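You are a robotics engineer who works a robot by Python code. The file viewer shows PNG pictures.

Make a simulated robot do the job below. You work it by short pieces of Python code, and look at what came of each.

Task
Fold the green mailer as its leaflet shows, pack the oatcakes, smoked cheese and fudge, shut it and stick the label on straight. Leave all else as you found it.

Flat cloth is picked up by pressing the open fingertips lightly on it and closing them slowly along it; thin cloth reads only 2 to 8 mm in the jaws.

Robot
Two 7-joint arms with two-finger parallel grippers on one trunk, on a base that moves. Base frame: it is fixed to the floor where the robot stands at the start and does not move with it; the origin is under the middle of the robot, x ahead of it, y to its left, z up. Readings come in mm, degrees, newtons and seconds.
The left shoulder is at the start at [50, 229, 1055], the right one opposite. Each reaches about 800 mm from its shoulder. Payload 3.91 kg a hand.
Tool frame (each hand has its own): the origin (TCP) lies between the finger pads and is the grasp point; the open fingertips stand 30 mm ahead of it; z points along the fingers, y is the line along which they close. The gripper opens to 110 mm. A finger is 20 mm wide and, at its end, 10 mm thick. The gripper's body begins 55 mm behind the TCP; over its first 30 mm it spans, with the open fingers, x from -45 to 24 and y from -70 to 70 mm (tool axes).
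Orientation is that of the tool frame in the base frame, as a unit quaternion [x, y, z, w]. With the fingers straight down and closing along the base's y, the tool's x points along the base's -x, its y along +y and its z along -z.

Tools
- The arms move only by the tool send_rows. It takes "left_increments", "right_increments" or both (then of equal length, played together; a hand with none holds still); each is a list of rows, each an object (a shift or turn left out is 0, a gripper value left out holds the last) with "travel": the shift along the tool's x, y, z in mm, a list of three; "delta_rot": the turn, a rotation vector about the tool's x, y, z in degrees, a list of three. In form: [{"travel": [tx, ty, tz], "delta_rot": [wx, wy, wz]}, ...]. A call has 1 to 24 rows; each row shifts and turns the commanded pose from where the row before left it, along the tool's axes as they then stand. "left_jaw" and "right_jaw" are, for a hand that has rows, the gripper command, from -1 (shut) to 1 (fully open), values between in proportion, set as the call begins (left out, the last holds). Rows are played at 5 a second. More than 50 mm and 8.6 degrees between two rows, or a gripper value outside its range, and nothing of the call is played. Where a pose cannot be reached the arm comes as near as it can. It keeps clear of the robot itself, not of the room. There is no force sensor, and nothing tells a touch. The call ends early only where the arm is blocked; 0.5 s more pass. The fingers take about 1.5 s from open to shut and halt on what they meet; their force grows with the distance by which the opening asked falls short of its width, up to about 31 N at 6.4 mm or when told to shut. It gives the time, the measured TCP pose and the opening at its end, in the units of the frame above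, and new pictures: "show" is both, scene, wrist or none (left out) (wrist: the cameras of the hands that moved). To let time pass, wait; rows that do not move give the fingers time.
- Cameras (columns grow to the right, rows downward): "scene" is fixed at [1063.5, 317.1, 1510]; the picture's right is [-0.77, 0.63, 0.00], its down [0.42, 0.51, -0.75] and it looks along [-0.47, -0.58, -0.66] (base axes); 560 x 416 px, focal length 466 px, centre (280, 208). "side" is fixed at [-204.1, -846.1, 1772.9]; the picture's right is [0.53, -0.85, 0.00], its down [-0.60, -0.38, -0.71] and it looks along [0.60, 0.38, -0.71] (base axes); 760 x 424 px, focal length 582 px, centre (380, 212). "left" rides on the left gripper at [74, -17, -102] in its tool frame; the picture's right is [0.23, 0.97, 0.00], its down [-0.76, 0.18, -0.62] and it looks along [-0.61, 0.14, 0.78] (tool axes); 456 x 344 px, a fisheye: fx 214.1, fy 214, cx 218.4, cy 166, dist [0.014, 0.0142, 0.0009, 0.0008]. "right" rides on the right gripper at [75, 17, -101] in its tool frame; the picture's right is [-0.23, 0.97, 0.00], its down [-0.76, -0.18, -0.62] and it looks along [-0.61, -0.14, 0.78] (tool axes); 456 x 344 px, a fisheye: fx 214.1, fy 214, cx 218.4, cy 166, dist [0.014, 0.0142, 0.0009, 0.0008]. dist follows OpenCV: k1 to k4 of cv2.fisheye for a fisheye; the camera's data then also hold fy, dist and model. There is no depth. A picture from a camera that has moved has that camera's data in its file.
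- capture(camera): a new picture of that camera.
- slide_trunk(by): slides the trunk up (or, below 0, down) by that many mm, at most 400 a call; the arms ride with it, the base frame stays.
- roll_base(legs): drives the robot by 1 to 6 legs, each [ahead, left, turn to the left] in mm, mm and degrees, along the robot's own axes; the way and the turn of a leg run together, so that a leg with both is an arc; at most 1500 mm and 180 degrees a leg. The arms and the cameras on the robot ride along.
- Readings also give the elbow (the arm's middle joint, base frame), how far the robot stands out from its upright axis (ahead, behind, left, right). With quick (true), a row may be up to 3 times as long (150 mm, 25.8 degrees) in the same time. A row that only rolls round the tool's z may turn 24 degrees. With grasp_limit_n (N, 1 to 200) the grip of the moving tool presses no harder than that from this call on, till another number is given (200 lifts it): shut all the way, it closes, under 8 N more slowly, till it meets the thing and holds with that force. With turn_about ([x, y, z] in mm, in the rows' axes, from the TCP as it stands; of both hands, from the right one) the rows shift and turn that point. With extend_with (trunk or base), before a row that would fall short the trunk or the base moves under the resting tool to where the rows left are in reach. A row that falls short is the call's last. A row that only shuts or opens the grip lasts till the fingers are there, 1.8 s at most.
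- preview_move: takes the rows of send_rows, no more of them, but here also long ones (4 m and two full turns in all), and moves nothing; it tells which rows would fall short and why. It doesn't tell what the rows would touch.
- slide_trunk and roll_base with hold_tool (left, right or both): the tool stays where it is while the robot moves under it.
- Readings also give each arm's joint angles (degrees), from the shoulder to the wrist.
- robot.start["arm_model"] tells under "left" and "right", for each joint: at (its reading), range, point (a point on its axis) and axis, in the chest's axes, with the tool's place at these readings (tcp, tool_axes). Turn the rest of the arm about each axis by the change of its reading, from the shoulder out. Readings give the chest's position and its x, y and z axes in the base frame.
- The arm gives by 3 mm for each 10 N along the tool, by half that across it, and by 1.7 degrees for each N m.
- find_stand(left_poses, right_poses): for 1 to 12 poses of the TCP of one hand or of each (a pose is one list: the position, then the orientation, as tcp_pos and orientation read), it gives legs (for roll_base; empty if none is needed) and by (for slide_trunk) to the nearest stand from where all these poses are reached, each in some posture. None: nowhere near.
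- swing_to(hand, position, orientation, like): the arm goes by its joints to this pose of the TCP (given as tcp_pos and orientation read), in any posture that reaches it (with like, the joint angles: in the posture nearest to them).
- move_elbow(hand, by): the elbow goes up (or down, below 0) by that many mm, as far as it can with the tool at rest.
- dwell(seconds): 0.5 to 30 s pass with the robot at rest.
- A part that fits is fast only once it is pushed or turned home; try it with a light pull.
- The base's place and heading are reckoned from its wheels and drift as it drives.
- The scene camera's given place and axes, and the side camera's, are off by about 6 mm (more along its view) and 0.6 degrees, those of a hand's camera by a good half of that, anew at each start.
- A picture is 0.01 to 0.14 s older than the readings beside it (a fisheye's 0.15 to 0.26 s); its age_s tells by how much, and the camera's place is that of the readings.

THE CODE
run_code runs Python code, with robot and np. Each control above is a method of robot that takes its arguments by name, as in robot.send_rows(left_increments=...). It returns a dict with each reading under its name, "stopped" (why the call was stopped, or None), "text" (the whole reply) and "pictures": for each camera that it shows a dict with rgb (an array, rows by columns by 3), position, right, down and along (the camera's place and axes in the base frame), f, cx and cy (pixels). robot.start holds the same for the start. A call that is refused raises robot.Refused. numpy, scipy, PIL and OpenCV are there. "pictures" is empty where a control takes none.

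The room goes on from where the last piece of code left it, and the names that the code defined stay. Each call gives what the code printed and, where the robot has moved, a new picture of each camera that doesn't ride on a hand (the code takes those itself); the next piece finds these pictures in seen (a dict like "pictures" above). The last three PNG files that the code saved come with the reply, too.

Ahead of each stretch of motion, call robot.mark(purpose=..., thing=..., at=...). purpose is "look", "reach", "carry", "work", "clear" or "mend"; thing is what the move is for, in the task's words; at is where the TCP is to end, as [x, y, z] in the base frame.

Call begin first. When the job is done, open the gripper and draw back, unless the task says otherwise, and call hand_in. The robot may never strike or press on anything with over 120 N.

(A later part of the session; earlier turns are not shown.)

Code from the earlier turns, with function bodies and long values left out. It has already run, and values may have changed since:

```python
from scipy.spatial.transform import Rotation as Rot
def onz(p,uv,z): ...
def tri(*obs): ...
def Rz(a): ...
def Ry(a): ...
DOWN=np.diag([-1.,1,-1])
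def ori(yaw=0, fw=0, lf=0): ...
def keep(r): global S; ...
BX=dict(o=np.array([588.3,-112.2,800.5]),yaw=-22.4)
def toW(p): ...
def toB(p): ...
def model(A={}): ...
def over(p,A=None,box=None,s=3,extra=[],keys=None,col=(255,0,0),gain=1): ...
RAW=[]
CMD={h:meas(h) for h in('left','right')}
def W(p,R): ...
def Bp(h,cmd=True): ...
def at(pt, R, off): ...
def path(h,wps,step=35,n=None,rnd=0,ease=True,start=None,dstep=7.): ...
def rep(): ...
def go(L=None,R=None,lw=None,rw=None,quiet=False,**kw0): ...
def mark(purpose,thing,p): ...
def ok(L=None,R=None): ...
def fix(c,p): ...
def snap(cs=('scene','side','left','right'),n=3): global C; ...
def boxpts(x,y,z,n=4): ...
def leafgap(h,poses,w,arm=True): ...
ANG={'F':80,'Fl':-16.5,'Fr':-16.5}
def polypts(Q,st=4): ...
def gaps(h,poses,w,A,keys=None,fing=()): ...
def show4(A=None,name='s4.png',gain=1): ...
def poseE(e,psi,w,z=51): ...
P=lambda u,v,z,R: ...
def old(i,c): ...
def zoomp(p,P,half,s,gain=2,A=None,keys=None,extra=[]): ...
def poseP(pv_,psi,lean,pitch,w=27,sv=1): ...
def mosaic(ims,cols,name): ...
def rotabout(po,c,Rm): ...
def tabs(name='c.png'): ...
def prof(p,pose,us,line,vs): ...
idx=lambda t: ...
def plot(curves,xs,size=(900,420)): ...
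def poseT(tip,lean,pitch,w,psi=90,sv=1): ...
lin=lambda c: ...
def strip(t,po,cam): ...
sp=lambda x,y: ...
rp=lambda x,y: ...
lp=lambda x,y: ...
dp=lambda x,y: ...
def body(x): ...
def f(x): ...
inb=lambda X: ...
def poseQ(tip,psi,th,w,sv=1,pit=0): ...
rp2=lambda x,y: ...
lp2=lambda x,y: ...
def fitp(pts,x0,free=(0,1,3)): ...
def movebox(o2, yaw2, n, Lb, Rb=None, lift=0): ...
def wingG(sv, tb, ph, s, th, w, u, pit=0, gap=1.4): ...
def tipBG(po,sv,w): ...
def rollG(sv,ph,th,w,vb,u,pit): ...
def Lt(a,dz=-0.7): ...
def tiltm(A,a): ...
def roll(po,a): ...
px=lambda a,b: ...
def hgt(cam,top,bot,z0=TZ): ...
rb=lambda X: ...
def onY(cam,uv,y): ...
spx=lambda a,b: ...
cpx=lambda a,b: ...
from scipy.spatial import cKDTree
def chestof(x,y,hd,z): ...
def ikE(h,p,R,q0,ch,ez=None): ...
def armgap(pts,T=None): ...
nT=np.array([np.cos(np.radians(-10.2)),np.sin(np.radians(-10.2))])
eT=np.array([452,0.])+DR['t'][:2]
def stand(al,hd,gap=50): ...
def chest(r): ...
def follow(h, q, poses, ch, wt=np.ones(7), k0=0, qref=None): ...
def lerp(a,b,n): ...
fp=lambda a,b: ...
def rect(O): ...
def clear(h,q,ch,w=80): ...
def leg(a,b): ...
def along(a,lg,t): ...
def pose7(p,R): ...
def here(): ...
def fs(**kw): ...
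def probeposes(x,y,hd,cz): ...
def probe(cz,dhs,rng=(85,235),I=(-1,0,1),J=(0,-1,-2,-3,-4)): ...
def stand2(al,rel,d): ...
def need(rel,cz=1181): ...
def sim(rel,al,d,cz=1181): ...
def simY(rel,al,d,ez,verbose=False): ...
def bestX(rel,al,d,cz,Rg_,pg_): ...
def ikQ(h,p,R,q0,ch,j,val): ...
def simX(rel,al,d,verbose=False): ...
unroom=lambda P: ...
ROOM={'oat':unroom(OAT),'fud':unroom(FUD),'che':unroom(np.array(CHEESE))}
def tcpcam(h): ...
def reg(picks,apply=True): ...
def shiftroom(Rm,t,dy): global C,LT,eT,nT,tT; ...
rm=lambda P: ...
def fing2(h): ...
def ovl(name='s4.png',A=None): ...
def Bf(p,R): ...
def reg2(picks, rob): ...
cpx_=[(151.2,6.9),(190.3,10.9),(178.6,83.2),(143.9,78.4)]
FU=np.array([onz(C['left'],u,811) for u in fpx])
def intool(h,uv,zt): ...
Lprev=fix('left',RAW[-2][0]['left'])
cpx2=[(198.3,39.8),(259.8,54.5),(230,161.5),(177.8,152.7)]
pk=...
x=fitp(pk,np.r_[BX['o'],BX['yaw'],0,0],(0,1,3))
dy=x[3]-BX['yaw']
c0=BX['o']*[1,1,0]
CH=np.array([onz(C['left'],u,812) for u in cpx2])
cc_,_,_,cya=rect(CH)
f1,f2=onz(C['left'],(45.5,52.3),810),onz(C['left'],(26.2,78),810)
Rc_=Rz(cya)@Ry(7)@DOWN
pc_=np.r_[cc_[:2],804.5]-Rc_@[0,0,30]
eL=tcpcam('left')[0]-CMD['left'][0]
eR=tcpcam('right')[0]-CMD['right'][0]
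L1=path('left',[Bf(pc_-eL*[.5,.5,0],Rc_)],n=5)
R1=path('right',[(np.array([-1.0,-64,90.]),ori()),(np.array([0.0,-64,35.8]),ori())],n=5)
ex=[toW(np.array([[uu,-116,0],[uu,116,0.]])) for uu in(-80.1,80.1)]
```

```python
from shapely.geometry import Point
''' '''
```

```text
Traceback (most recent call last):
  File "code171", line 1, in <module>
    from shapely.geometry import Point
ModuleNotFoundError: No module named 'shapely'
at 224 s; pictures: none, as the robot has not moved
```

```python
HB=85.
def lidfr(lam,B=None):
    B=np.radians(HB if B is None else B); l=np.radians(lam)
    return np.array([81.5+78.7*np.cos(B),0,78.7*np.sin(B)]),np.array([-np.cos(l),0,np.sin(l)]),np.array([-np.sin(l),0,-np.cos(l)])
def lidA(lam,**k): return {**ANG,'B':HB,'lid':180-lam-HB,**k}
dout=lambda a:np.interp(a,[3,10,26,45,72,128,153],[0,21,40,55,71,71,0],left=-1,right=-1)
def flapR(sv,lam,psi,gam):
    H_,a,n=lidfr(lam); vo=np.array([0,sv,0.]); ps,g=np.radians(psi),np.radians(gam)
    b=np.cos(ps)*vo-np.sin(ps)*n; z=-(np.cos(g)*b+np.sin(g)*a); x=-np.sin(g)*b+np.cos(g)*a; R=np.array([x,np.cross(z,x),z]).T
    return R,int(np.sign(R[:,1]@(np.sin(ps)*vo+np.cos(ps)*n)))
def flapP(sv,lam,beta,psi,gam,aa,dd,w=58,gap=1.4):
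    H_,a,n=lidfr(lam); vo=np.array([0,sv,0.]); R,k=flapR(sv,lam,psi,gam); b=np.radians(beta)
    e=np.cos(b)*vo+np.sin(b)*n; m=np.sin(b)*vo-np.cos(b)*n; O=H_+114*vo
    tips=np.array([[x,k*(w/2+y),30.] for x in(-10,10) for y in(0,10)])@R.T
    body_=np.array([[x,k*(w/2+y*(10 if z>5 else 16)),z] for x in(-10,0,10) for y in(0,1) for z in np.arange(28,-56,-2.)])@R.T
    wt=np.exp(-(tips@m-(tips@m).min())/1.5); ref=wt@tips/wt.sum()
    p=O+aa*a+dd*e-ref; Q=np.vstack([tips,body_])+p-O; sel=(Q@e<=dout(Q@a)+0.5)
    p=p+m*(gap-(Q[sel]@m).min()); return p,R
def inlid(P_,lam,sv):
    H_,a,n=lidfr(lam); Q=np.asarray(P_)-H_; return np.round([Q@a,sv*Q[1]-114,Q@n],1)
ARC=[(97,-6,-12,68,54),(97,12,-11,68,54),(97,30,-7,70,53),(97,48,0,73,52),(97,65,8,77,52),(97,80,16,81,52),(96,91,22,84,52),(88,92,23,86,52),(80,92,23,87,52),(72,92,23,88,52),(64,92,23,88,52),(56,92,23,88,52),(49,92,23,88,52),(43,92,23,88,52)]
def arcposes(sv,gam=45): return [flapP(sv,l,b,ps,gam,aa,dd) for l,b,ps,aa,dd in ARC]
for (l,b,ps,aa,dd),po in zip(ARC,arcposes(-1)):
    k=flapR(-1,l,ps,45)[1]; tB=[inlid(po[0]+po[1]@[x,-k*29,30],l,-1) for x in(-10,10)]
    print(l,b,po[0],'B tip',tB,gaps('right',[po],58,lidA(l,Dr=b,Dl=b)),gaps('right',[po],58,lidA(l,Dr=b,Dl=b),keys=['Sr','Ir'],fing=(-1,1)))
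def tuckP(sv,lam,tau,t=38,ov=14,out=0):
    H_,a,n=lidfr(lam); tr=np.radians(tau); d=np.cos(tr)*a+np.sin(tr)*n; z=np.array([0,-sv,0.]); x=-d
    R=np.array([x,np.cross(z,x),z]).T; return at(H_+160*a+t*d+[0,sv*(110-ov+out),0],R,(0,0,30))
TK=[(43,t) for t in(0,15,30,45,60,75,88,97)]+[(36,97),(29,97),(25,97),(21.5,95)]
def testIK(h,poses,ch,q0,w):
    q,e,pts=ikE(h,*W(*poses[0]),q0,ch); P_=[poses[0]]
    for a_,b_ in zip(poses[:-1],poses[1:]): P_+=lerp(a_,b_,3)
    fo=follow(h,q,[W(*x) for x in P_],ch)[::3]
    for (q,pts,e),po in zip(fo,poses): print('  ',h,np.round(q),round(e,1),'D',round(np.linalg.norm(pts[5]-pts[1])),'elbow',np.round(toB(pts[3])),clear(h,q,ch,w)[4:])
def standB(u,v,yaw): p=toW((u,v,0)); return np.array([p[0],p[1],BX['yaw']+yaw])
a=here(); print('now',toB(np.r_[a[:2],802.3]),a[2]-BX['yaw'])
for st in(a,standB(-400,0,0)):
    ch=chestof(*st,1183); print('stand',st,round(-(st[:2]-eT)@nT))
    testIK('left',arcposes(1)[::3]+arcposes(1)[-1:],ch,np.array([60,60,-60,100,-80,90,-60.]),58)
    testIK('right',arcposes(-1)[::3]+arcposes(-1)[-1:],ch,np.array([60,60,-60,100,-80,90,-60.]),58)
    testIK('right',[tuckP(-1,l,t) for l,t in TK[::2]+TK[-1:]],ch,np.array([20,50,-20,120,-80,90,40.]),10)
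```

```text
97 -6 [ 153.2 -189.   166.7] B tip [array([ 67.3,  67.2, -84.9]), array([ 81.4,  53.4, -87.9])] {} {}
97 12 [ 128.9 -197.2  162.7] B tip [array([ 60.3,  74.8, -61.1]), array([ 74.5,  60.9, -63.8])] {} {}
97 30 [ 108.7 -193.2  161. ] B tip [array([ 56.2,  68.7, -40.6]), array([ 70.3,  54.6, -42.4])] {} {}
97 48 [ 100.2 -178.2  164.8] B tip [array([ 58.9,  50. , -30.2]), array([ 73. ,  35.9, -30.2])] {} {}
97 65 [  94.4 -160.3  169.5] B tip [array([ 62.9,  28.3, -21.7]), array([ 77. ,  14.3, -19.7])] {} {}
97 80 [  88.  -143.   174.3] B tip [array([ 66.9,   7.4, -11.9]), array([81. , -6.2, -8. ])] {} {}
96 91 [  84.8 -129.9  177.5] B tip [array([69.9, -8.1, -7.7]), array([ 84. , -21.2,  -2.4])] {'tuck': (14, 0)} {}
88 92 [  71.1 -128.3  178. ] B tip [array([ 71.9, -10. ,  -7.4]), array([ 86. , -23.1,  -1.9])] {'tuck': (14, 0)} {}
80 92 [  57.2 -128.3  175.6] B tip [array([ 72.9, -10. ,  -7.4]), array([ 87. , -23.1,  -1.9])] {'tuck': (14, 0)} {}
72 92 [  43.7 -128.3  171.3] B tip [array([ 73.9, -10. ,  -7.4]), array([ 88. , -23.1,  -1.9])] {'tuck': (15, 0)} {}
64 92 [  31.2 -128.3  164.2] B tip [array([ 73.9, -10. ,  -7.4]), array([ 88. , -23.1,  -1.9])] {'tuck': (15, 0)} {}
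56 92 [  19.8 -128.3  155.4] B tip [array([ 73.9, -10. ,  -7.4]), array([ 88. , -23.1,  -1.9])] {'tuck': (15, 0)} {}
49 92 [  11.  -128.3  146.5] B tip [array([ 73.9, -10. ,  -7.4]), array([ 88. , -23.1,  -1.9])] {'tuck': (15, 0)} {'Sr': (20, 0), 'Ir': (23, 0)}
43 92 [   4.3 -128.3  138. ] B tip [array([ 73.9, -10. ,  -7.4]), array([ 88. , -23.1,  -1.9])] {'tuck': (15, 0)} {'Sr': (11, 0), 'Ir': (14, 0)}
now [-330.2  -34.6    0. ] -7.711737516153178
stand [281.7 -16.5 -22.8] 185
   left [ 50.  73. -55. 100. -63.  64. -53.] 0.0 D 421 elbow [-123.  462.  320.] ('leaf', 489, 596)
   left [ 46.  76. -55. 107. -58.  67. -63.] 0.0 D 397 elbow [-138.  470.  327.] ('leaf', 484, 592)
   left [ 52.  64. -56. 103. -59.  82. -71.] 0.0 D 412 elbow [-89. 438. 297.] ('leaf', 427, 530)
   left [ 44.  79. -54. 125. -71.  59. -77.] 0.0 D 316 elbow [-148.  475.  334.] ('leaf', 433, 550)
   left [ 34.  91. -60. 141. -99.  29. -75.] 0.0 D 243 elbow [-194.  491.  376.] ('leaf', 439, 575)
   left [  31.   93.  -64.  143. -116.   22.  -67.] 0.0 D 232 elbow [-199.  492.  382.] ('leaf', 440, 580)
   right [ 59.  38. -58.  89. -80.  72. -43.] 0.0 D 463 elbow [-113. -474.  259.] ('leaf', 35, 46)
   right [ 56.  40. -58.  96. -76.  76. -50.] 0.0 D 438 elbow [-127. -483.  253.] ('leaf', 67, 66)
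   right [ 61.  29. -61.  88. -71.  88. -64.] 0.0 D 467 elbow [ -84. -437.  253.] ('leaf', 66, 65)
   right [ 55.  40. -60. 113. -87.  72. -65.] 0.0 D 370 elbow [-129. -482.  247.] ('leaf', 155, 145)
   right [  45.   49.  -63.  131. -113.   56.  -65.] 0.0 D 291 elbow [-183. -511.  236.] ('leaf', 199, 204)
   right [  42.   51.  -64.  134. -122.   52.  -65.] 0.0 D 278 elbow [-198. -516.  231.] ('leaf', 201, 214)
   right [  0.  35. -19. 127. -65.  63.  66.] 0.0 D 309 elbow [-314. -443.  124.] ('leaf', 156, 174)
   right [ -5.  31. -15. 126. -68.  68.  34.] 0.0 D 311 elbow [-334. -422.  112.] ('leaf', 148, 174)
   right [ -7.  27. -13. 124. -71.  73.   2.] 0.0 D 324 elbow [-344. -399.  101.] ('leaf', 148, 163)
   right [ -7.  22. -12. 120. -73.  77. -28.] 0.0 D 341 elbow [-341. -380.   92.] ('leaf', 158, 147)
   right [ -9.  20. -11. 117. -74.  79. -48.] 0.0 D 352 elbow [-351. -369.   89.] ('leaf', 149, 140)
   right [-12.  19. -11. 114. -75.  81. -64.] 0.0 D 367 elbow [-365. -360.   89.] ('leaf', 144, 134)
   right [-13.  19. -11. 113. -75.  81. -68.] 0.0 D 372 elbow [-369. -358.   89.] ('leaf', 142, 132)
stand [223.3  35.  -15.1] 251
   left [ 61.  43. -55.  76. -75.  76. -53.] 0.0 D 506 elbow [-137.  428.  274.] ('leaf', 489, 596)
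   left [ 57.  46. -55.  84. -71.  80. -59.] 0.0 D 481 elbow [-153.  441.  268.] ('leaf', 484, 592)
   left [ 62.  36. -57.  76. -68.  93. -73.] 0.0 D 505 elbow [-114.  396.  268.] ('leaf', 427, 530)
   left [ 54.  49. -55. 104. -81.  74. -75.] 0.0 D 408 elbow [-167.  451.  263.] ('leaf', 433, 550)
   left [  43.   59.  -55.  123. -101.   52.  -77.] 0.0 D 328 elbow [-224.  487.  262.] ('leaf', 439, 575)
   left [  39.   61.  -56.  126. -109.   47.  -76.] 0.0 D 314 elbow [-238.  493.  261.] ('leaf', 440, 580)
   right [ 61.  43. -55.  76. -75.  76. -53.] 0.0 D 506 elbow [-137. -428.  274.] ('leaf', 35, 46)
   right [ 57.  46. -55.  84. -71.  80. -59.] 0.0 D 481 elbow [-153. -442.  268.] ('leaf', 67, 66)
   right [ 62.  36. -57.  76. -68.  93. -73.] 0.0 D 505 elbow [-114. -396.  268.] ('leaf', 66, 65)
   right [ 54.  49. -55. 104. -81.  74. -75.] 0.0 D 408 elbow [-167. -451.  263.] ('leaf', 155, 145)
   right [  43.   59.  -55.  123. -101.   52.  -77.] 0.0 D 328 elbow [-224. -487.  262.] ('leaf', 199, 204)
   right [  39.   61.  -56.  126. -108.   47.  -76.] 0.0 D 314 elbow [-238. -493.  261.] ('leaf', 201, 214)
   right [  0.  38.  -7. 118. -57.  68.  62.] 0.0 D 349 elbow [-328. -419.  136.] ('leaf', 156, 174)
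   right [ -3.  32.  -3. 118. -62.  73.  32.] 0.0 D 350 elbow [-345. -394.  118.] ('leaf', 148, 174)
   right [ -5.  27.  -1. 115. -66.  78.   1.] 0.0 D 361 elbow [-352. -368.  103.] ('leaf', 148, 163)
   right [ -3.  22.   1. 111. -69.  83. -28.] 0.0 D 378 elbow [-347. -346.   93.] ('leaf', 158, 147)
   right [ -5.  20.   2. 109. -71.  85. -48.] 0.0 D 388 elbow [-355. -334.   88.] ('leaf', 149, 140)
   right [ -7.  18.   2. 106. -72.  87. -64.] 0.0 D 400 elbow [-368. -324.   85.] ('leaf', 144, 134)
   right [ -8.  17.   2. 105. -73.  88. -67.] 0.0 D 405 elbow [-372. -322.   85.] ('leaf', 142, 132)
at 224 s; pictures: none, as the robot has not moved
```

```python
Rs=flapR(-1,97,-12,45)[0]; Rwait=(np.array([5,-225,270.]),Rs)
Rr=Bp('right'); Lg=Bp('left')
R1=[(Rr[0]+[0.5,0,1.5],Rr[1])]*2+path('right',[(np.array([-2,-64,128.]),ori()),(np.array([-12,-130,185.]),ori(-38,0,14)),Rwait],step=40,dstep=8,rnd=18,start=(Rr[0]+[0.5,0,1.5],Rr[1]))
Rpl=Ry(7)@DOWN
Lmid=(np.array([40,275,152.]),Rz(40)@Rpl)
L1=[(Lg[0]+[0,0,1.0],Lg[1])]*4
L1+=path('left',[(Lg[0]+[-4,4,75],Lg[1]),Lmid],n=len(R1)-4,rnd=25,start=L1[-1])
print(len(R1),gaps('right',R1,65,ANG),gaps('right',R1,65,ANG,keys=['Ir','Sr','lid','Dr'],fing=(-1,1)),leafgap('right',R1,65),gaps('left',L1,52,ANG,fing=(-1,1)))
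PKc=boxpts((-53,53),(-26,26),(21,36),6); BOXT=cKDTree(np.vstack([toW(polypts(Q)) for k,Q in model(ANG).items() if 'slot' not in k]))
print(min(BOXT.query(PKc@W(*po)[1].T+W(*po)[0])[0].min() for po in L1))
assert ok(L1,R1)
mark('carry','smoked cheese',(-8,9.5,35))
go(L1,R1,lw=0,rw=65,grasp_limit_n=20)
snap(n=4); show4(None)
```

```text
20 {'Fr': (20, 0), 'Br': (18, 0), 'Sr': (14, 0), 'Ir': (15, 0)} {'Ir': (7, 0), 'Sr': (14, 2)} (176, 195) {}
56.35786379132392
20 rows: every row is in reach
left at [ 41.3 276.7 149.7] err [ 1.3  1.7 -2.3] rot [-0.1  0.3  0.1] w 51.4 q [ 64.  85. -71. 122. -88.  86. -96.]
right at [   6.1 -224.6  270.5] err [1.1 0.4 0.5] rot [-0.   0.1 -0. ] w 65.0 q [ 96.  69. -90. 124. -56.  60. -36.]
t 228.5 stopped None chest [281.8, -11.8, 1180.5]
at 229 s; pictures: scene, side, s4.png
```

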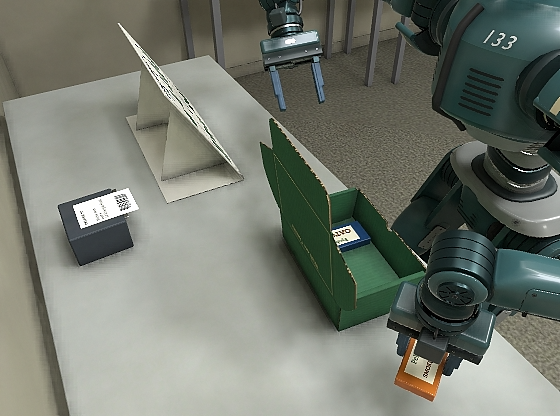

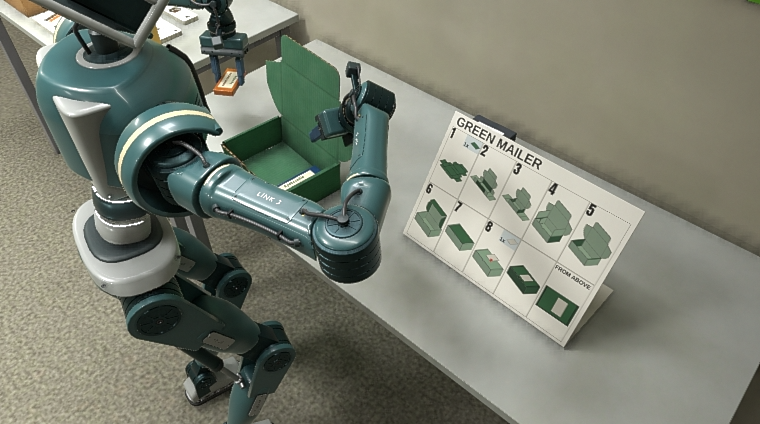

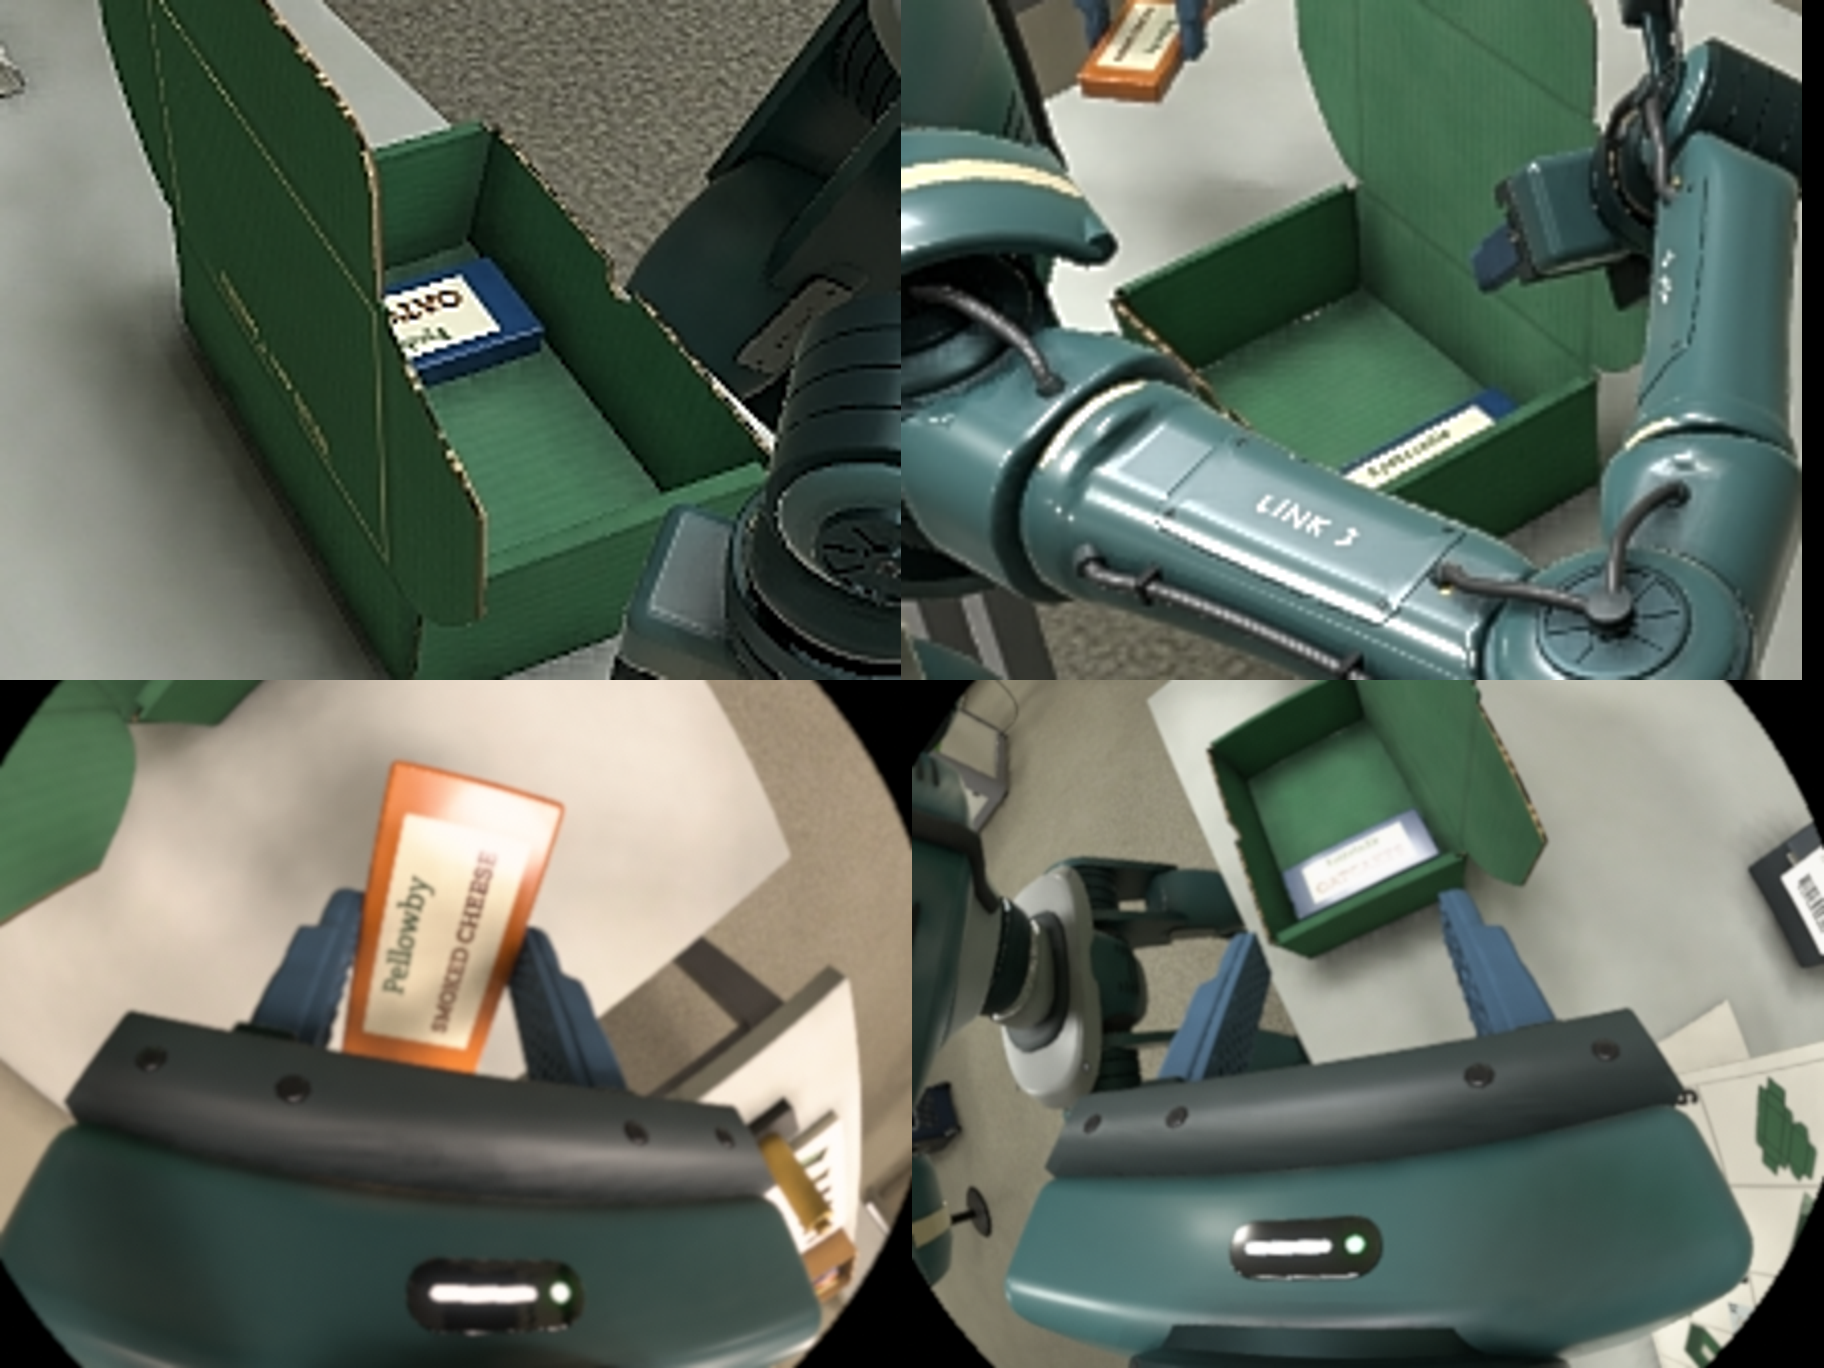

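```python
import inspect
rep()
```

```text
left at [ 41.3 276.7 149.7] err [ 1.3  1.7 -2.3] rot [-0.1  0.3  0.1] w 51.4 q [ 64.  85. -71. 122. -88.  86. -96.]
right at [   6.1 -224.6  270.5] err [1.1 0.4 0.5] rot [-0.   0.1 -0. ] w 65.0 q [ 96.  69. -90. 124. -56.  60. -36.]
t 228.5 stopped None chest [281.8, -11.8, 1180.5]
at 229 s; pictures: none, as the robot has not moved
```

```python
snap(); ovl('s4.png',ANG); 
print(ANG, ARC, TK, Rpl)
```

```text
{'F': 86, 'Fl': 86, 'Fr': 90, 'Br': 90, 'B': 85, 'lid': -2, 'Bl': 91, 'Sl': 90, 'Il': 180, 'Sr': 90, 'Ir': 180} [(97, -6, -12, 68, 54), (97, 12, -11, 68, 54), (97, 30, -7, 70, 53), (97, 48, 0, 73, 52), (97, 65, 8, 77, 52), (97, 80, 16, 81, 52), (96, 91, 22, 84, 52), (88, 92, 23, 86, 52), (80, 92, 23, 87, 52), (72, 92, 23, 88, 52), (64, 92, 23, 88, 52), (56, 92, 23, 88, 52), (49, 92, 23, 88, 52), (43, 92, 23, 88, 52)] [(43, 0), (43, 15), (43, 30), (43, 45), (43, 60), (43, 75), (43, 88), (43, 97), (36, 97), (29, 97), (25, 97), (21.5, 95)] [[-1.   0.  -0.1]
 [ 0.   1.   0. ]
 [ 0.1  0.  -1. ]]
at 229 s; pictures: s4.png
```

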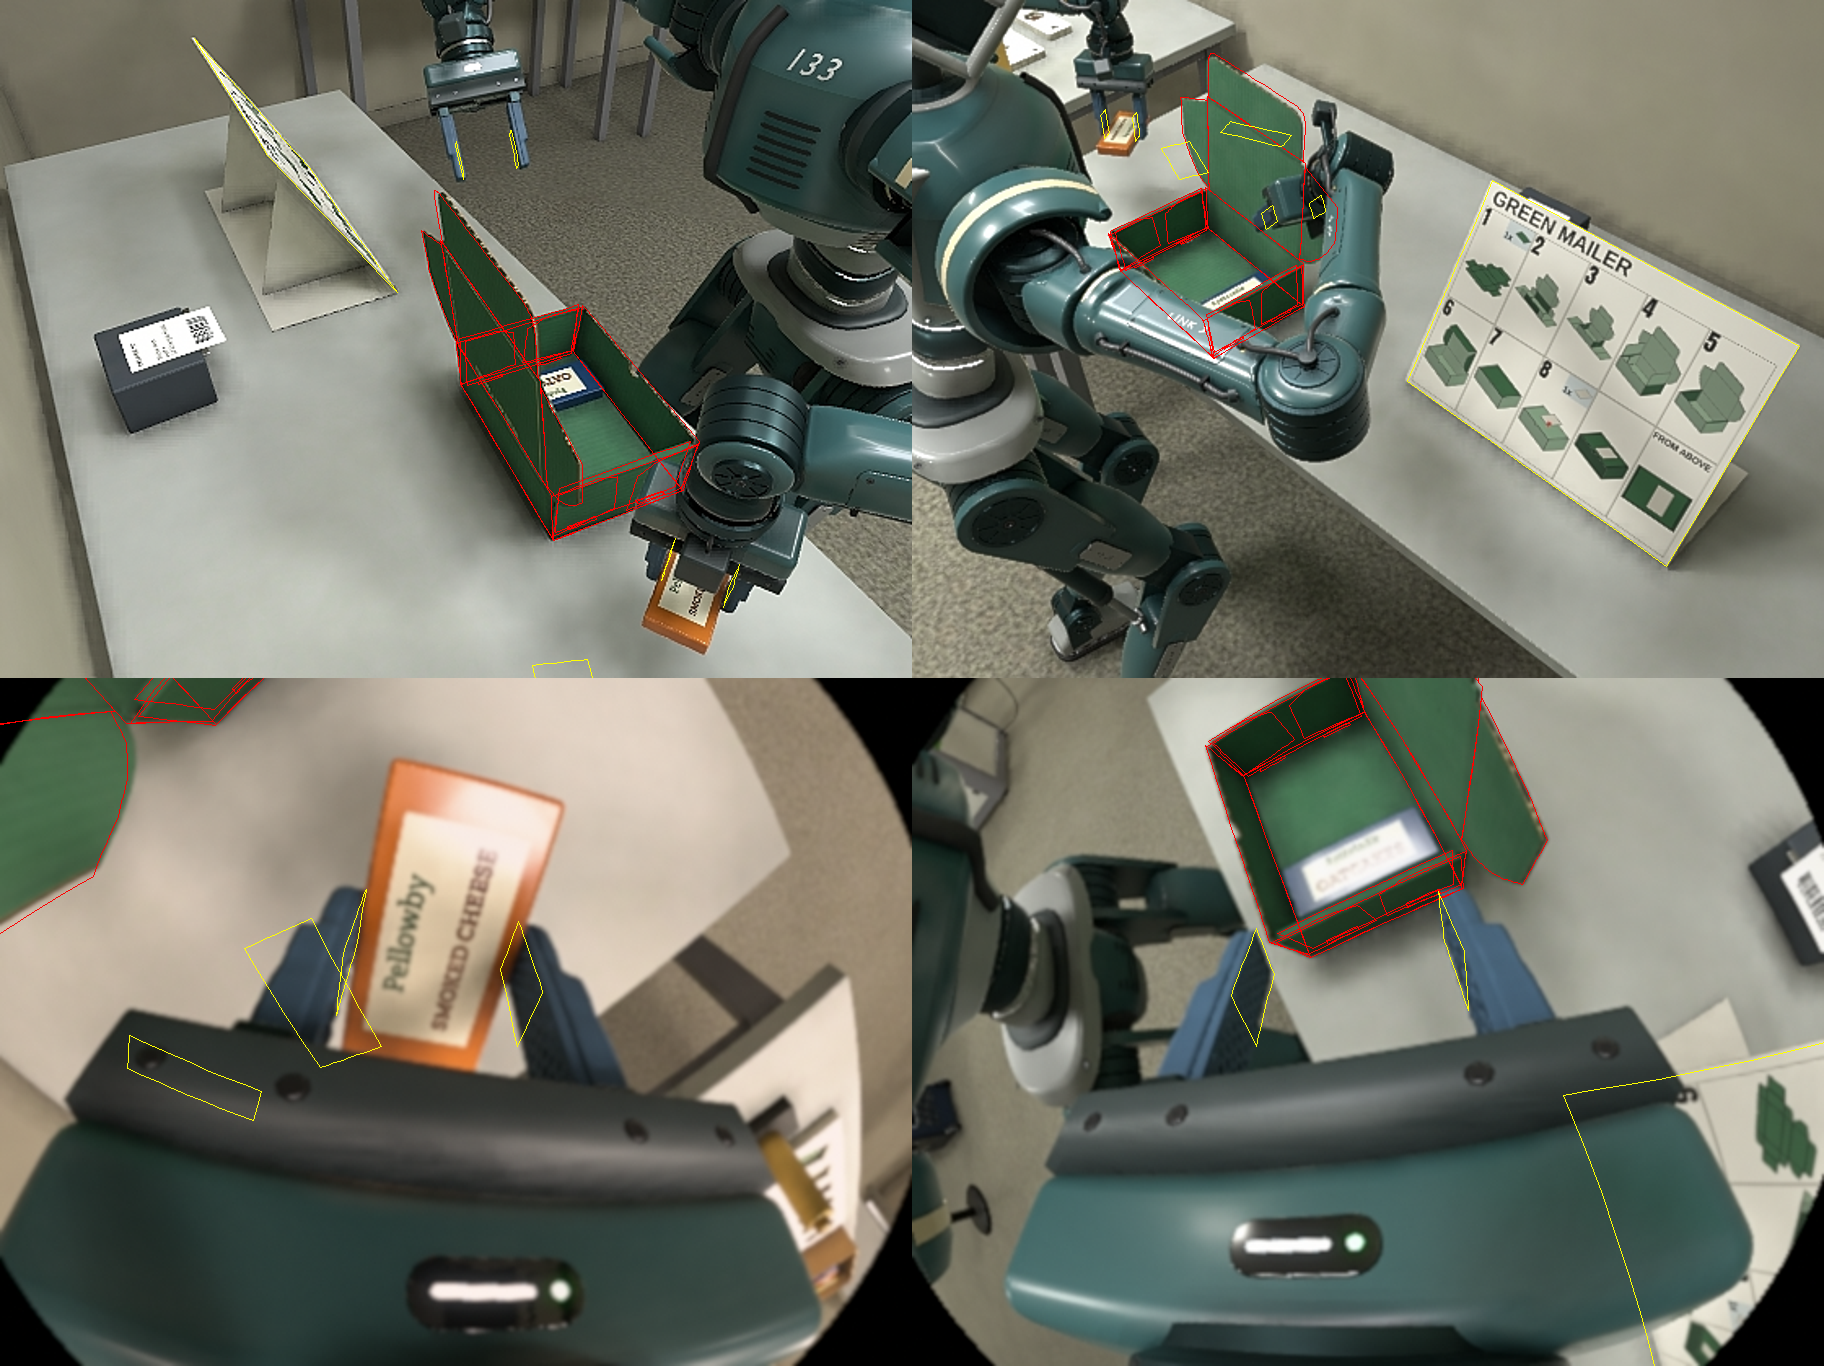

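```python
# cheese corners in the tool frame
for uv in [(198,40),(281,62)]:
    print(intool('left',uv,20))
Lp=path('left',[(np.array([-12,165,150.]),Rz(10)@Rpl),(np.array([-8,9.5,140.]),Rpl),(np.array([-8,9.5,33.8]),Rpl)],step=42,rnd=45)
print(len(Lp)); print(np.array([p for p,R in Lp]))
print(gaps('left',Lp,52,ANG,fing=(-1,1)))
Q=np.array([[x,y,z] for x in np.linspace(-56,56,15) for y in(-26,0,26) for z in(14,36)])
m=model(ANG)
for k in['F','B','lid','Dl','Sl','Il']:
    T=cKDTree(polypts(m[k])); print(k,[round(T.query(Q@R.T+p)[0].min()) for p,R in Lp])
print(ok(Lp))
```

```text
[ 53.9 -23.5  20. ]
[53.5 22.7 20. ]
12
[[ 34.4 263.2 151.8]
 [ 23.3 239.7 151.4]
 [ 12.2 216.2 150.9]
 [  1.2 192.6 150.5]
 [ -6.8 166.9 149.6]
 [-10.9 130.6 147.8]
 [-10.1  92.2 145.3]
 [ -9.1  53.8 142.8]
 [ -8.3  19.5 127.8]
 [ -8.    9.5  91.5]
 [ -8.    9.5  53. ]
 [ -8.    9.5  33.8]]
{}
F [130, 106, 83, 64, 50, 44, 41, 39, 28, 18, 15, 14]
B [126, 114, 96, 74, 57, 52, 51, 50, 46, 42, 38, 37]
lid [129, 117, 100, 77, 57, 48, 48, 47, 46, 43, 63, 78]
Dl [75, 61, 43, 36, 43, 48, 53, 59, 82, 90, 102, 112]
Sl [92, 75, 61, 49, 38, 29, 25, 49, 81, 91, 91, 91]
Il [98, 81, 66, 53, 41, 28, 25, 43, 74, 84, 84, 84]
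12 rows: every row is in reach
True
at 229 s; pictures: scene, side
```

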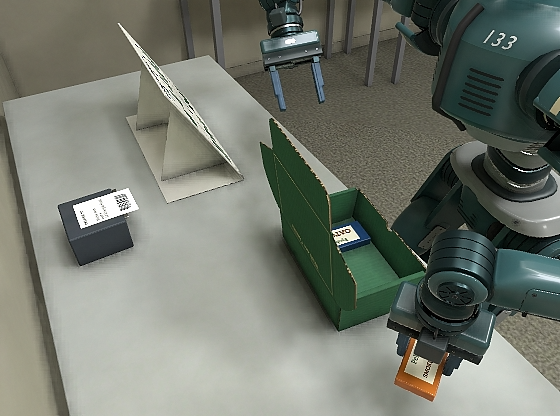

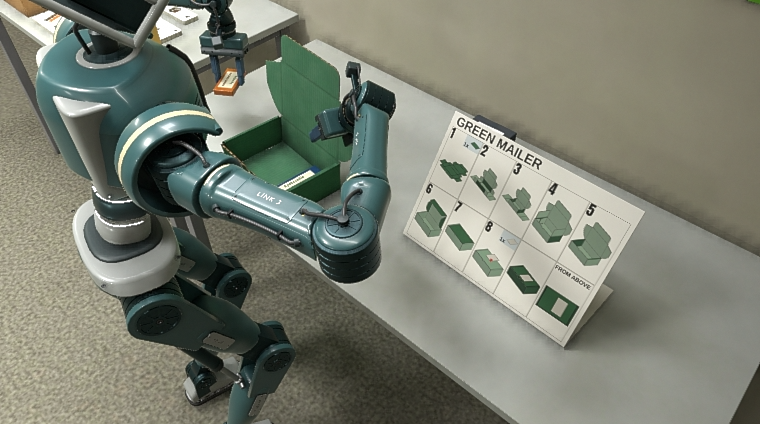

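```python
mark('carry','smoked cheese',(-8,9.5,33.8))
go(Lp)
snap(); show4(ANG)
```

```text
left at [-7.7 11.3 34.2] err [0.3 1.8 0.4] rot [ 0.  -0.2 -0.1] w 51.4 q [  60.   33.  -88.  116. -112.   88.  -90.]
right at [   5.8 -224.5  270.6] err [0.8 0.5 0.6] rot [-0.2  0.1  0.1] w 65.0 q [ 96.  69. -90. 124. -56.  60. -36.]
t 231.3 stopped None chest [281.4, -11.6, 1180.3]
at 231 s; pictures: scene, side, s4.png
```

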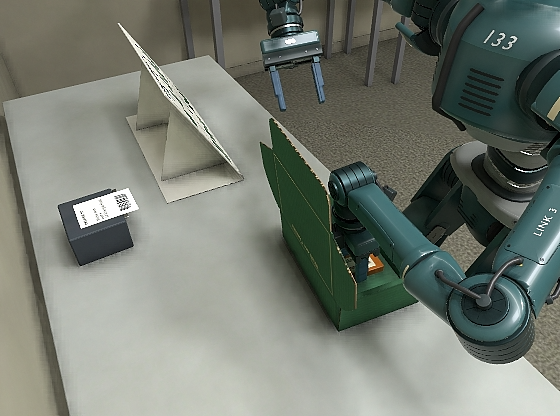

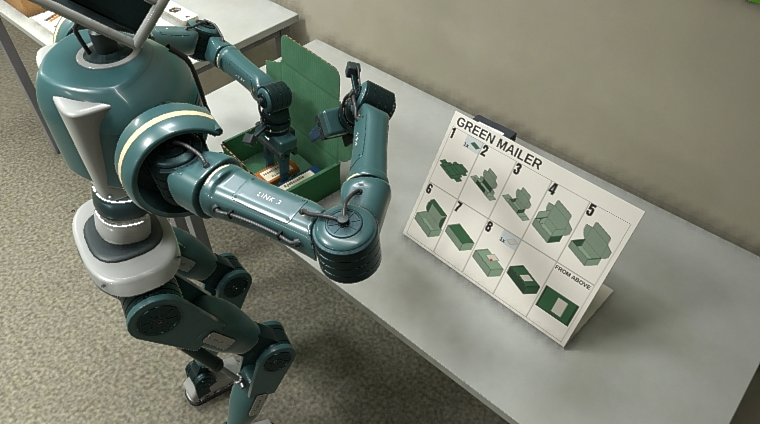

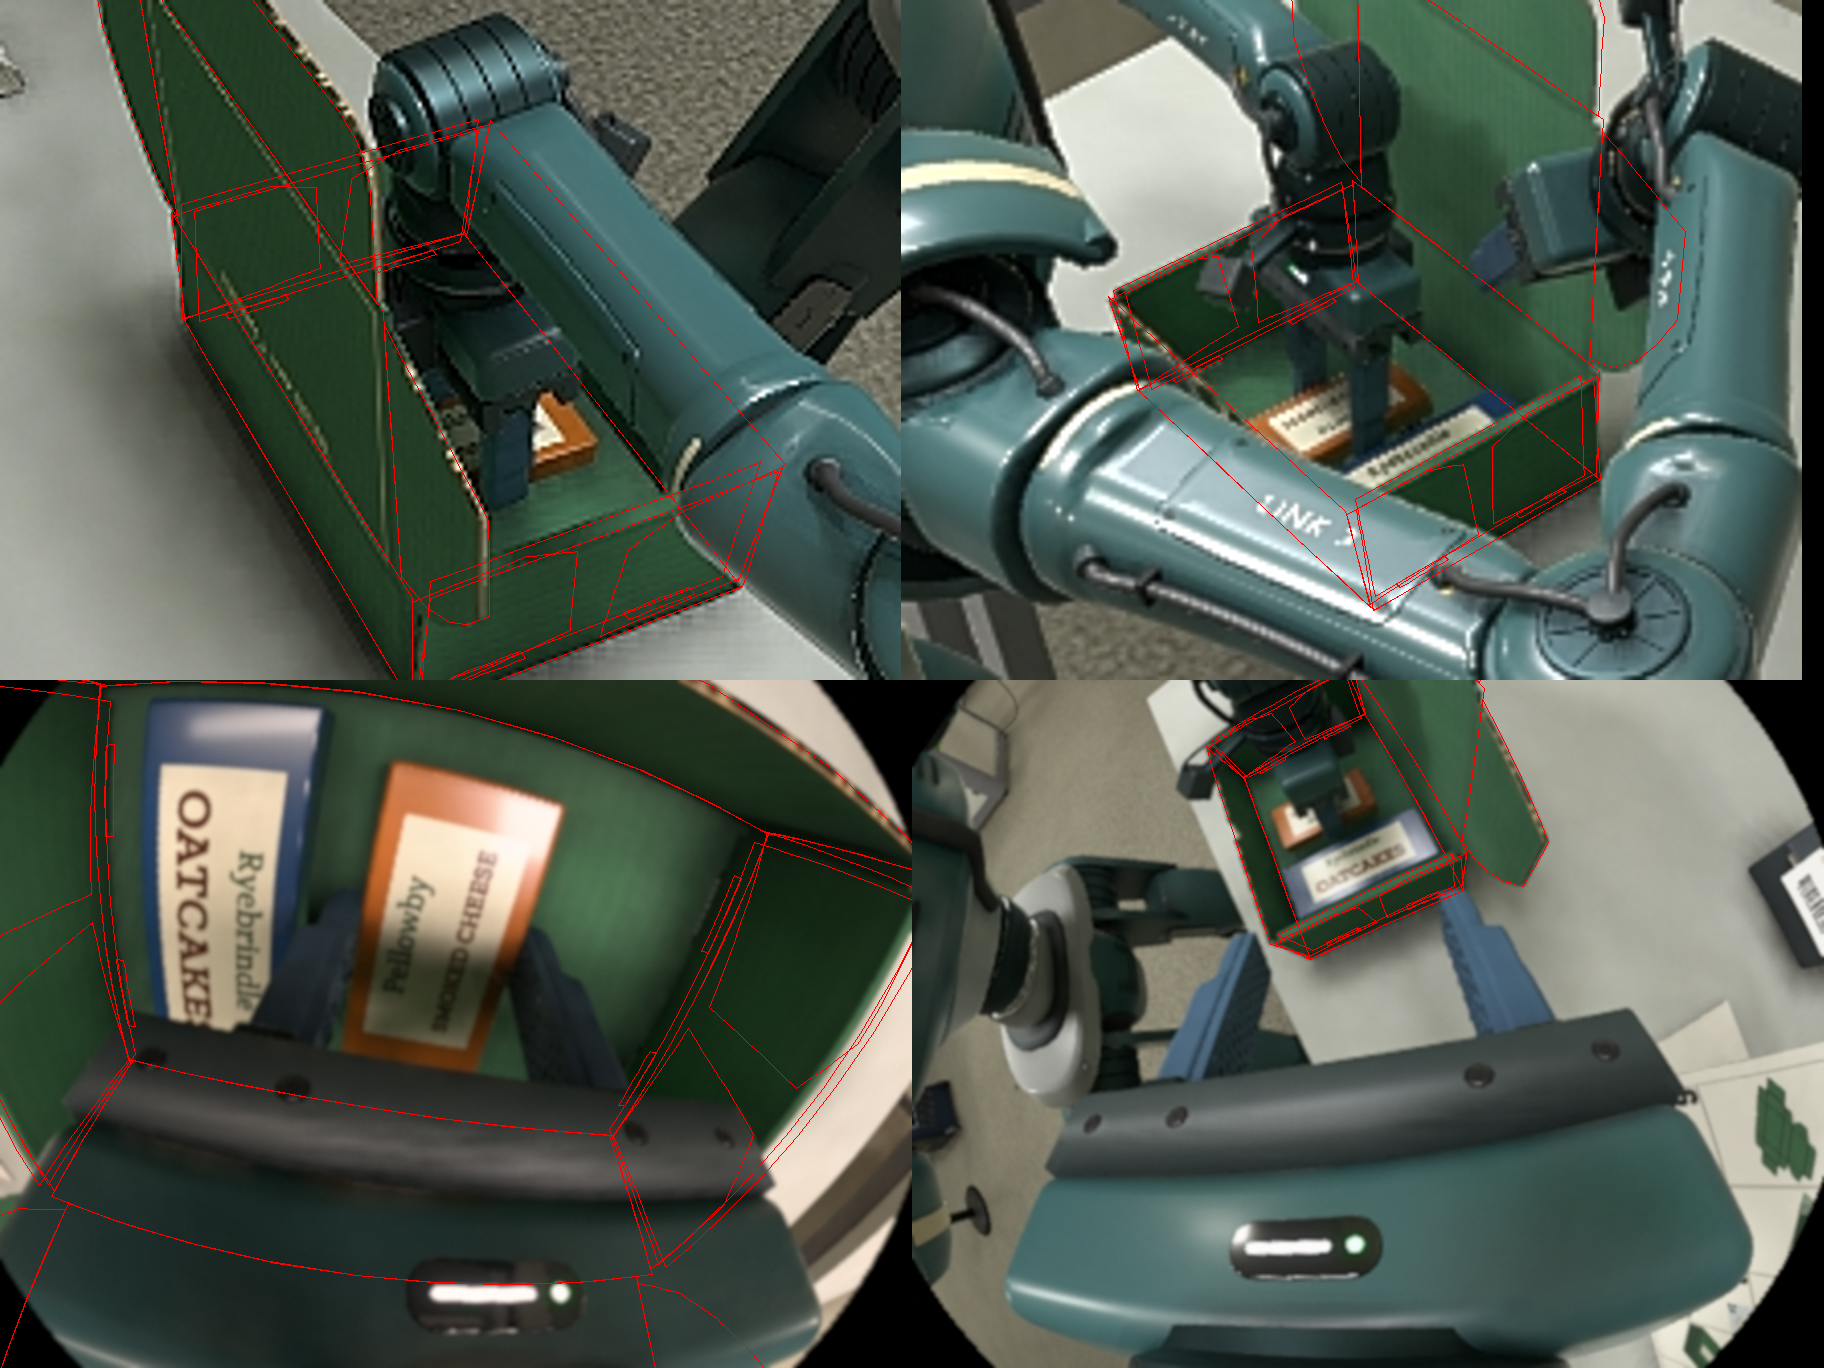

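```python
F=toB(rm(ROOM['fud'])); print(F, rect(F))
fc,_,_,fa=rect(F)
print([ (j['range']) for j in robot.start['arm_model']['left']['joints']] if 'joints' in robot.start['arm_model']['left'] else robot.start['arm_model']['left'])
```

```text
[[289.9 347.5   8.7]
 [346.4 236.    8.7]
 [309.2 219.4   8.7]
 [254.8 330.2   8.7]] (array([300.1, 283.3,   8.7]), np.float64(124.2), np.float64(39.9), np.float64(116.5))
{'at': [100.52, 22.99, -85.36, 87.99, -80.52, 99.0, -113.85], 'range': [[-66.0, 170.0], [-23.0, 147.0], [-147.0, 147.0], [2.0, 144.0], [-164.0, 164.0], [-115.0, 115.0], [-172.0, 172.0]], 'point': [[50.0, 164.6, 0.0], [50.0, 229.0, 0.0], [134.2, 265.3, 15.6], [337.9, 331.7, 55.1], [394.1, 253.5, 73.4], [475.6, 69.2, 105.3], [475.6, 69.2, 50.3]], 'axis': [[0.0, -1.0, 0.0], [-0.1826, 0.0, 0.9832], [-0.9051, -0.3906, -0.1681], [0.2131, -0.0744, -0.9742], [-0.3995, 0.9033, -0.1564], [0.9145, 0.4045, 0.0], [0.0, 0.0, 1.0]], 'slides': [False, False, False, False, False, False, False], 'tcp': [475.6, 69.2, -84.7], 'tool_axes': [[-1.0, -0.0002, 0.0], [-0.0002, 1.0, 0.0], [0.0, 0.0, -1.0]], 'ax': array([[ 0. , -1. ,  0. ],
       [-0.2,  0. ,  1. ],
       [-0.9, -0.4, -0.2],
       [ 0.2, -0.1, -1. ],
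       [-0.4,  0.9, -0.2],
       [ 0.9,  0.4,  0. ],
       [ 0. ,  0. ,  1. ]]), 'pt': array([[ 50. , 164.6,   0. ],
       [ 50. , 229. ,   0. ],
       [134.2, 265.3,  15.6],
       [337.9, 331.7,  55.1],
       [394.1, 253.5,  73.4],
       [475.6,  69.2, 105.3],
       [475.6,  69.2,  50.3]]), 'rg': array([[ -66.,  170.],
       [ -23.,  147.],
       [-147.,  147.],
       [   2.,  144.],
       [-164.,  164.],
       [-115.,  115.],
       [-172.,  172.]]), 'R0': array([[-1., -0.,  0.],
       [-0.,  1.,  0.],
       [ 0.,  0., -1.]])}
at 231 s; pictures: none, as the robot has not moved
```

```python
ch=chest(S); q0=np.array(S['left_joint angles'])
for yaw in(116.5,-63.5):
  for lean in (0,7):
    Rf=Rz(yaw)@DOWN
    Rf=Rot.from_rotvec(np.radians(lean)*np.array([np.sin(np.radians(10)),-np.cos(np.radians(10)),0])).as_matrix()@Rf
    wps=[(np.array([-8,9.5,135.]),Rpl),(np.array([-12,185,140.]),Rz(yaw*0.15)@DOWN),(np.array([90,275,135.]),Rz(yaw*0.45)@DOWN),(fc+[-12,0,85],Rf),(np.r_[fc[:2],30.],Rf)]
    Lp=path('left',wps,step=45,rnd=45,dstep=8)
    o=follow('left',q0,[W(*x) for x in Lp],ch)
    print(yaw,lean,len(Lp),gaps('left',Lp,58,ANG,fing=(-1,1)))
    for x in o[::3]+[o[-1]]: print('  ',np.round(x[0]),round(x[2],1))
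    print(ok(Lp))
```

```text
116.5 0 21 {'Dl': (11, 12)}
   [  61.   33.  -86.  118. -110.   91.  -88.] 0.0
   [  67.   48.  -77.  132. -100.   96.  -83.] 0.0
   [  64.   75.  -74.  137. -101.   89.  -88.] 0.0
   [ 65.  78. -73. 122. -98.  86. -84.] 0.0
   [ 66.  70. -72. 104. -99.  87. -71.] 0.0
   [  67.   59.  -72.   84. -101.   88.  -56.] 0.0
   [  70.   46.  -72.   60. -104.   86.  -45.] 0.0
   [  67.   37.  -73.   44. -105.   79.  -51.] 0.0
21 rows: every row is in reach
True
116.5 7 21 {'Dl': (10, 12)}
   [  61.   33.  -86.  118. -110.   91.  -88.] 0.0
   [  67.   48.  -77.  132. -100.   96.  -83.] 0.0
   [  64.   75.  -74.  137. -101.   89.  -88.] 0.0
   [ 65.  78. -73. 122. -98.  86. -84.] 0.0
   [  65.   71.  -72.  105. -100.   85.  -70.] 0.0
   [  66.   61.  -72.   89. -103.   83.  -54.] 0.0
   [  68.   50.  -71.   68. -108.   80.  -40.] 0.0
   [  64.   43.  -72.   55. -109.   73.  -44.] 0.0
21 rows: every row is in reach
True
-63.5 0 16 {'Dl': (21, 9)}
   [  61.   33.  -86.  118. -110.   90.  -88.] 0.0
   [  68.   47.  -78.  132. -100.   96.  -93.] 0.0
   [  66.   76.  -76.  136. -101.   88. -126.] 0.0
   [  68.   74.  -75.  111.  -98.   86. -168.] 0.0
   [  77.   55.  -86.   76.  -96.   82. -172.] 0.0
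   [  74.   38.  -92.   44.  -90.   73. -172.] 0.0
   [  74.   38.  -92.   44.  -90.   73. -172.] 0.0
16 rows: left hand would fall short: row 11, 12, 13, 14, 15 (row 11: joint 7 at its end (1 is at the shoulder); short by 28.0 mm and 5.0 degrees; another posture of the arm reaches the last pose; with extend_with the robot looks for a place from which the rows are in reach)
False
-63.5 7 16 {'Dl': (21, 9)}
   [  61.   33.  -86.  118. -110.   90.  -88.] 0.0
   [  68.   47.  -78.  132. -100.   96.  -93.] 0.0
   [  66.   76.  -76.  136. -101.   88. -126.] 0.0
   [  68.   74.  -75.  112.  -99.   86. -168.] 0.0
   [  78.   57.  -88.   81.  -99.   77. -172.] 0.0
   [  78.   43. -100.   55.  -91.   63. -172.] 0.0
   [  78.   43. -100.   55.  -91.   63. -172.] 0.0
16 rows: left hand would fall short: row 11, 12, 13, 14, 15 (row 11: joint 7 at its end (1 is at the shoulder); short by 26.0 mm and 5.0 degrees; another posture of the arm reaches the last pose; with extend_with the robot looks for a place from which the rows are in reach)
False
at 231 s; pictures: scene, side
```

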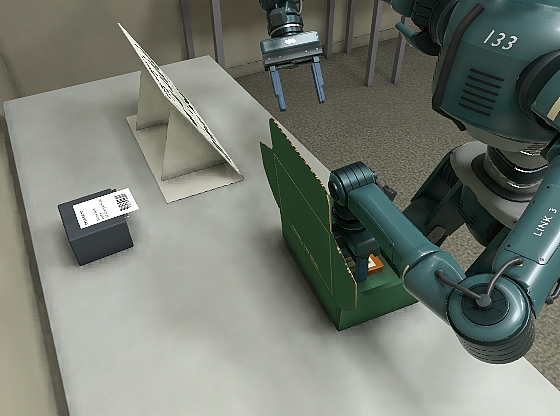

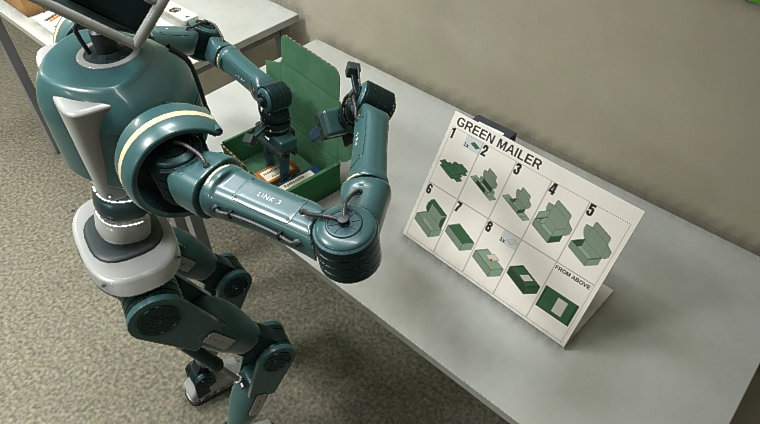

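```python
Rf=Rz(116.5)@DOWN
wps=[(np.array([-8,9.5,135.]),Rpl),(np.array([-14,195,140.]),Rz(14)@DOWN),(np.array([75,305,135.]),Rz(48)@DOWN),(np.r_[fc[:2]+[-8,2],95],Rf)]
Lp=path('left',wps,step=45,rnd=50,dstep=8)
o=follow('left',q0,[W(*x) for x in Lp],ch)
print(len(Lp),gaps('left',Lp,58,ANG,fing=(-1,1)))
m=model(ANG); BOXT=cKDTree(toW(np.vstack([polypts(m[k]) for k in['F','B','lid','tuck','Dl','Dr','Sl','Sr']])))
for x in o[::2]+[o[-1]]: print(np.round(x[0]),clear('left',x[0],ch,58))
assert ok(Lp)
```

```text
20 {'Dl': (18, 12)}
[  61.   33.  -86.  118. -110.   91.  -88.] (array([604., -58., 858.]), 'box', 41, 31, 'leaf', 305, 329)
[ 68.  39. -79. 127. -99.  97. -84.] (array([611., -30., 935.]), 'box', 54, 44, 'leaf', 345, 373)
[  66.   59.  -76.  137. -101.   94.  -87.] (array([631.,  56., 940.]), 'box', 40, 61, 'leaf', 431, 457)
[  64.   78.  -74.  138. -101.   88.  -94.] (array([663., 131., 941.]), 'box', 51, 93, 'leaf', 508, 528)
[ 64.  83. -73. 128. -98.  85. -93.] (array([714., 172., 939.]), 'box', 36, 95, 'leaf', 543, 563)
[ 64.  82. -73. 117. -97.  84. -88.] (array([765., 198., 936.]), 'box', 52, 103, 'leaf', 553, 588)
[ 65.  74. -72. 105. -98.  86. -77.] (array([813., 187., 927.]), 'box', 18, 99, 'leaf', 531, 579)
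[  67.   66.  -72.   93. -100.   87.  -65.] (array([860., 170., 918.]), 'box', 56, 105, 'leaf', 519, 567)
[  68.   57.  -72.   78. -101.   87.  -55.] (array([907., 152., 909.]), 'box', 97, 126, 'leaf', 518, 558)
[  71.   46.  -72.   60. -103.   87.  -47.] (array([954., 135., 900.]), 'box', 138, 127, 'leaf', 525, 555)
[  72.   43.  -72.   55. -104.   86.  -46.] (array([966., 131., 897.]), 'box', 150, 123, 'leaf', 529, 554)
20 rows: every row is in reach
at 231 s; pictures: scene, side
```

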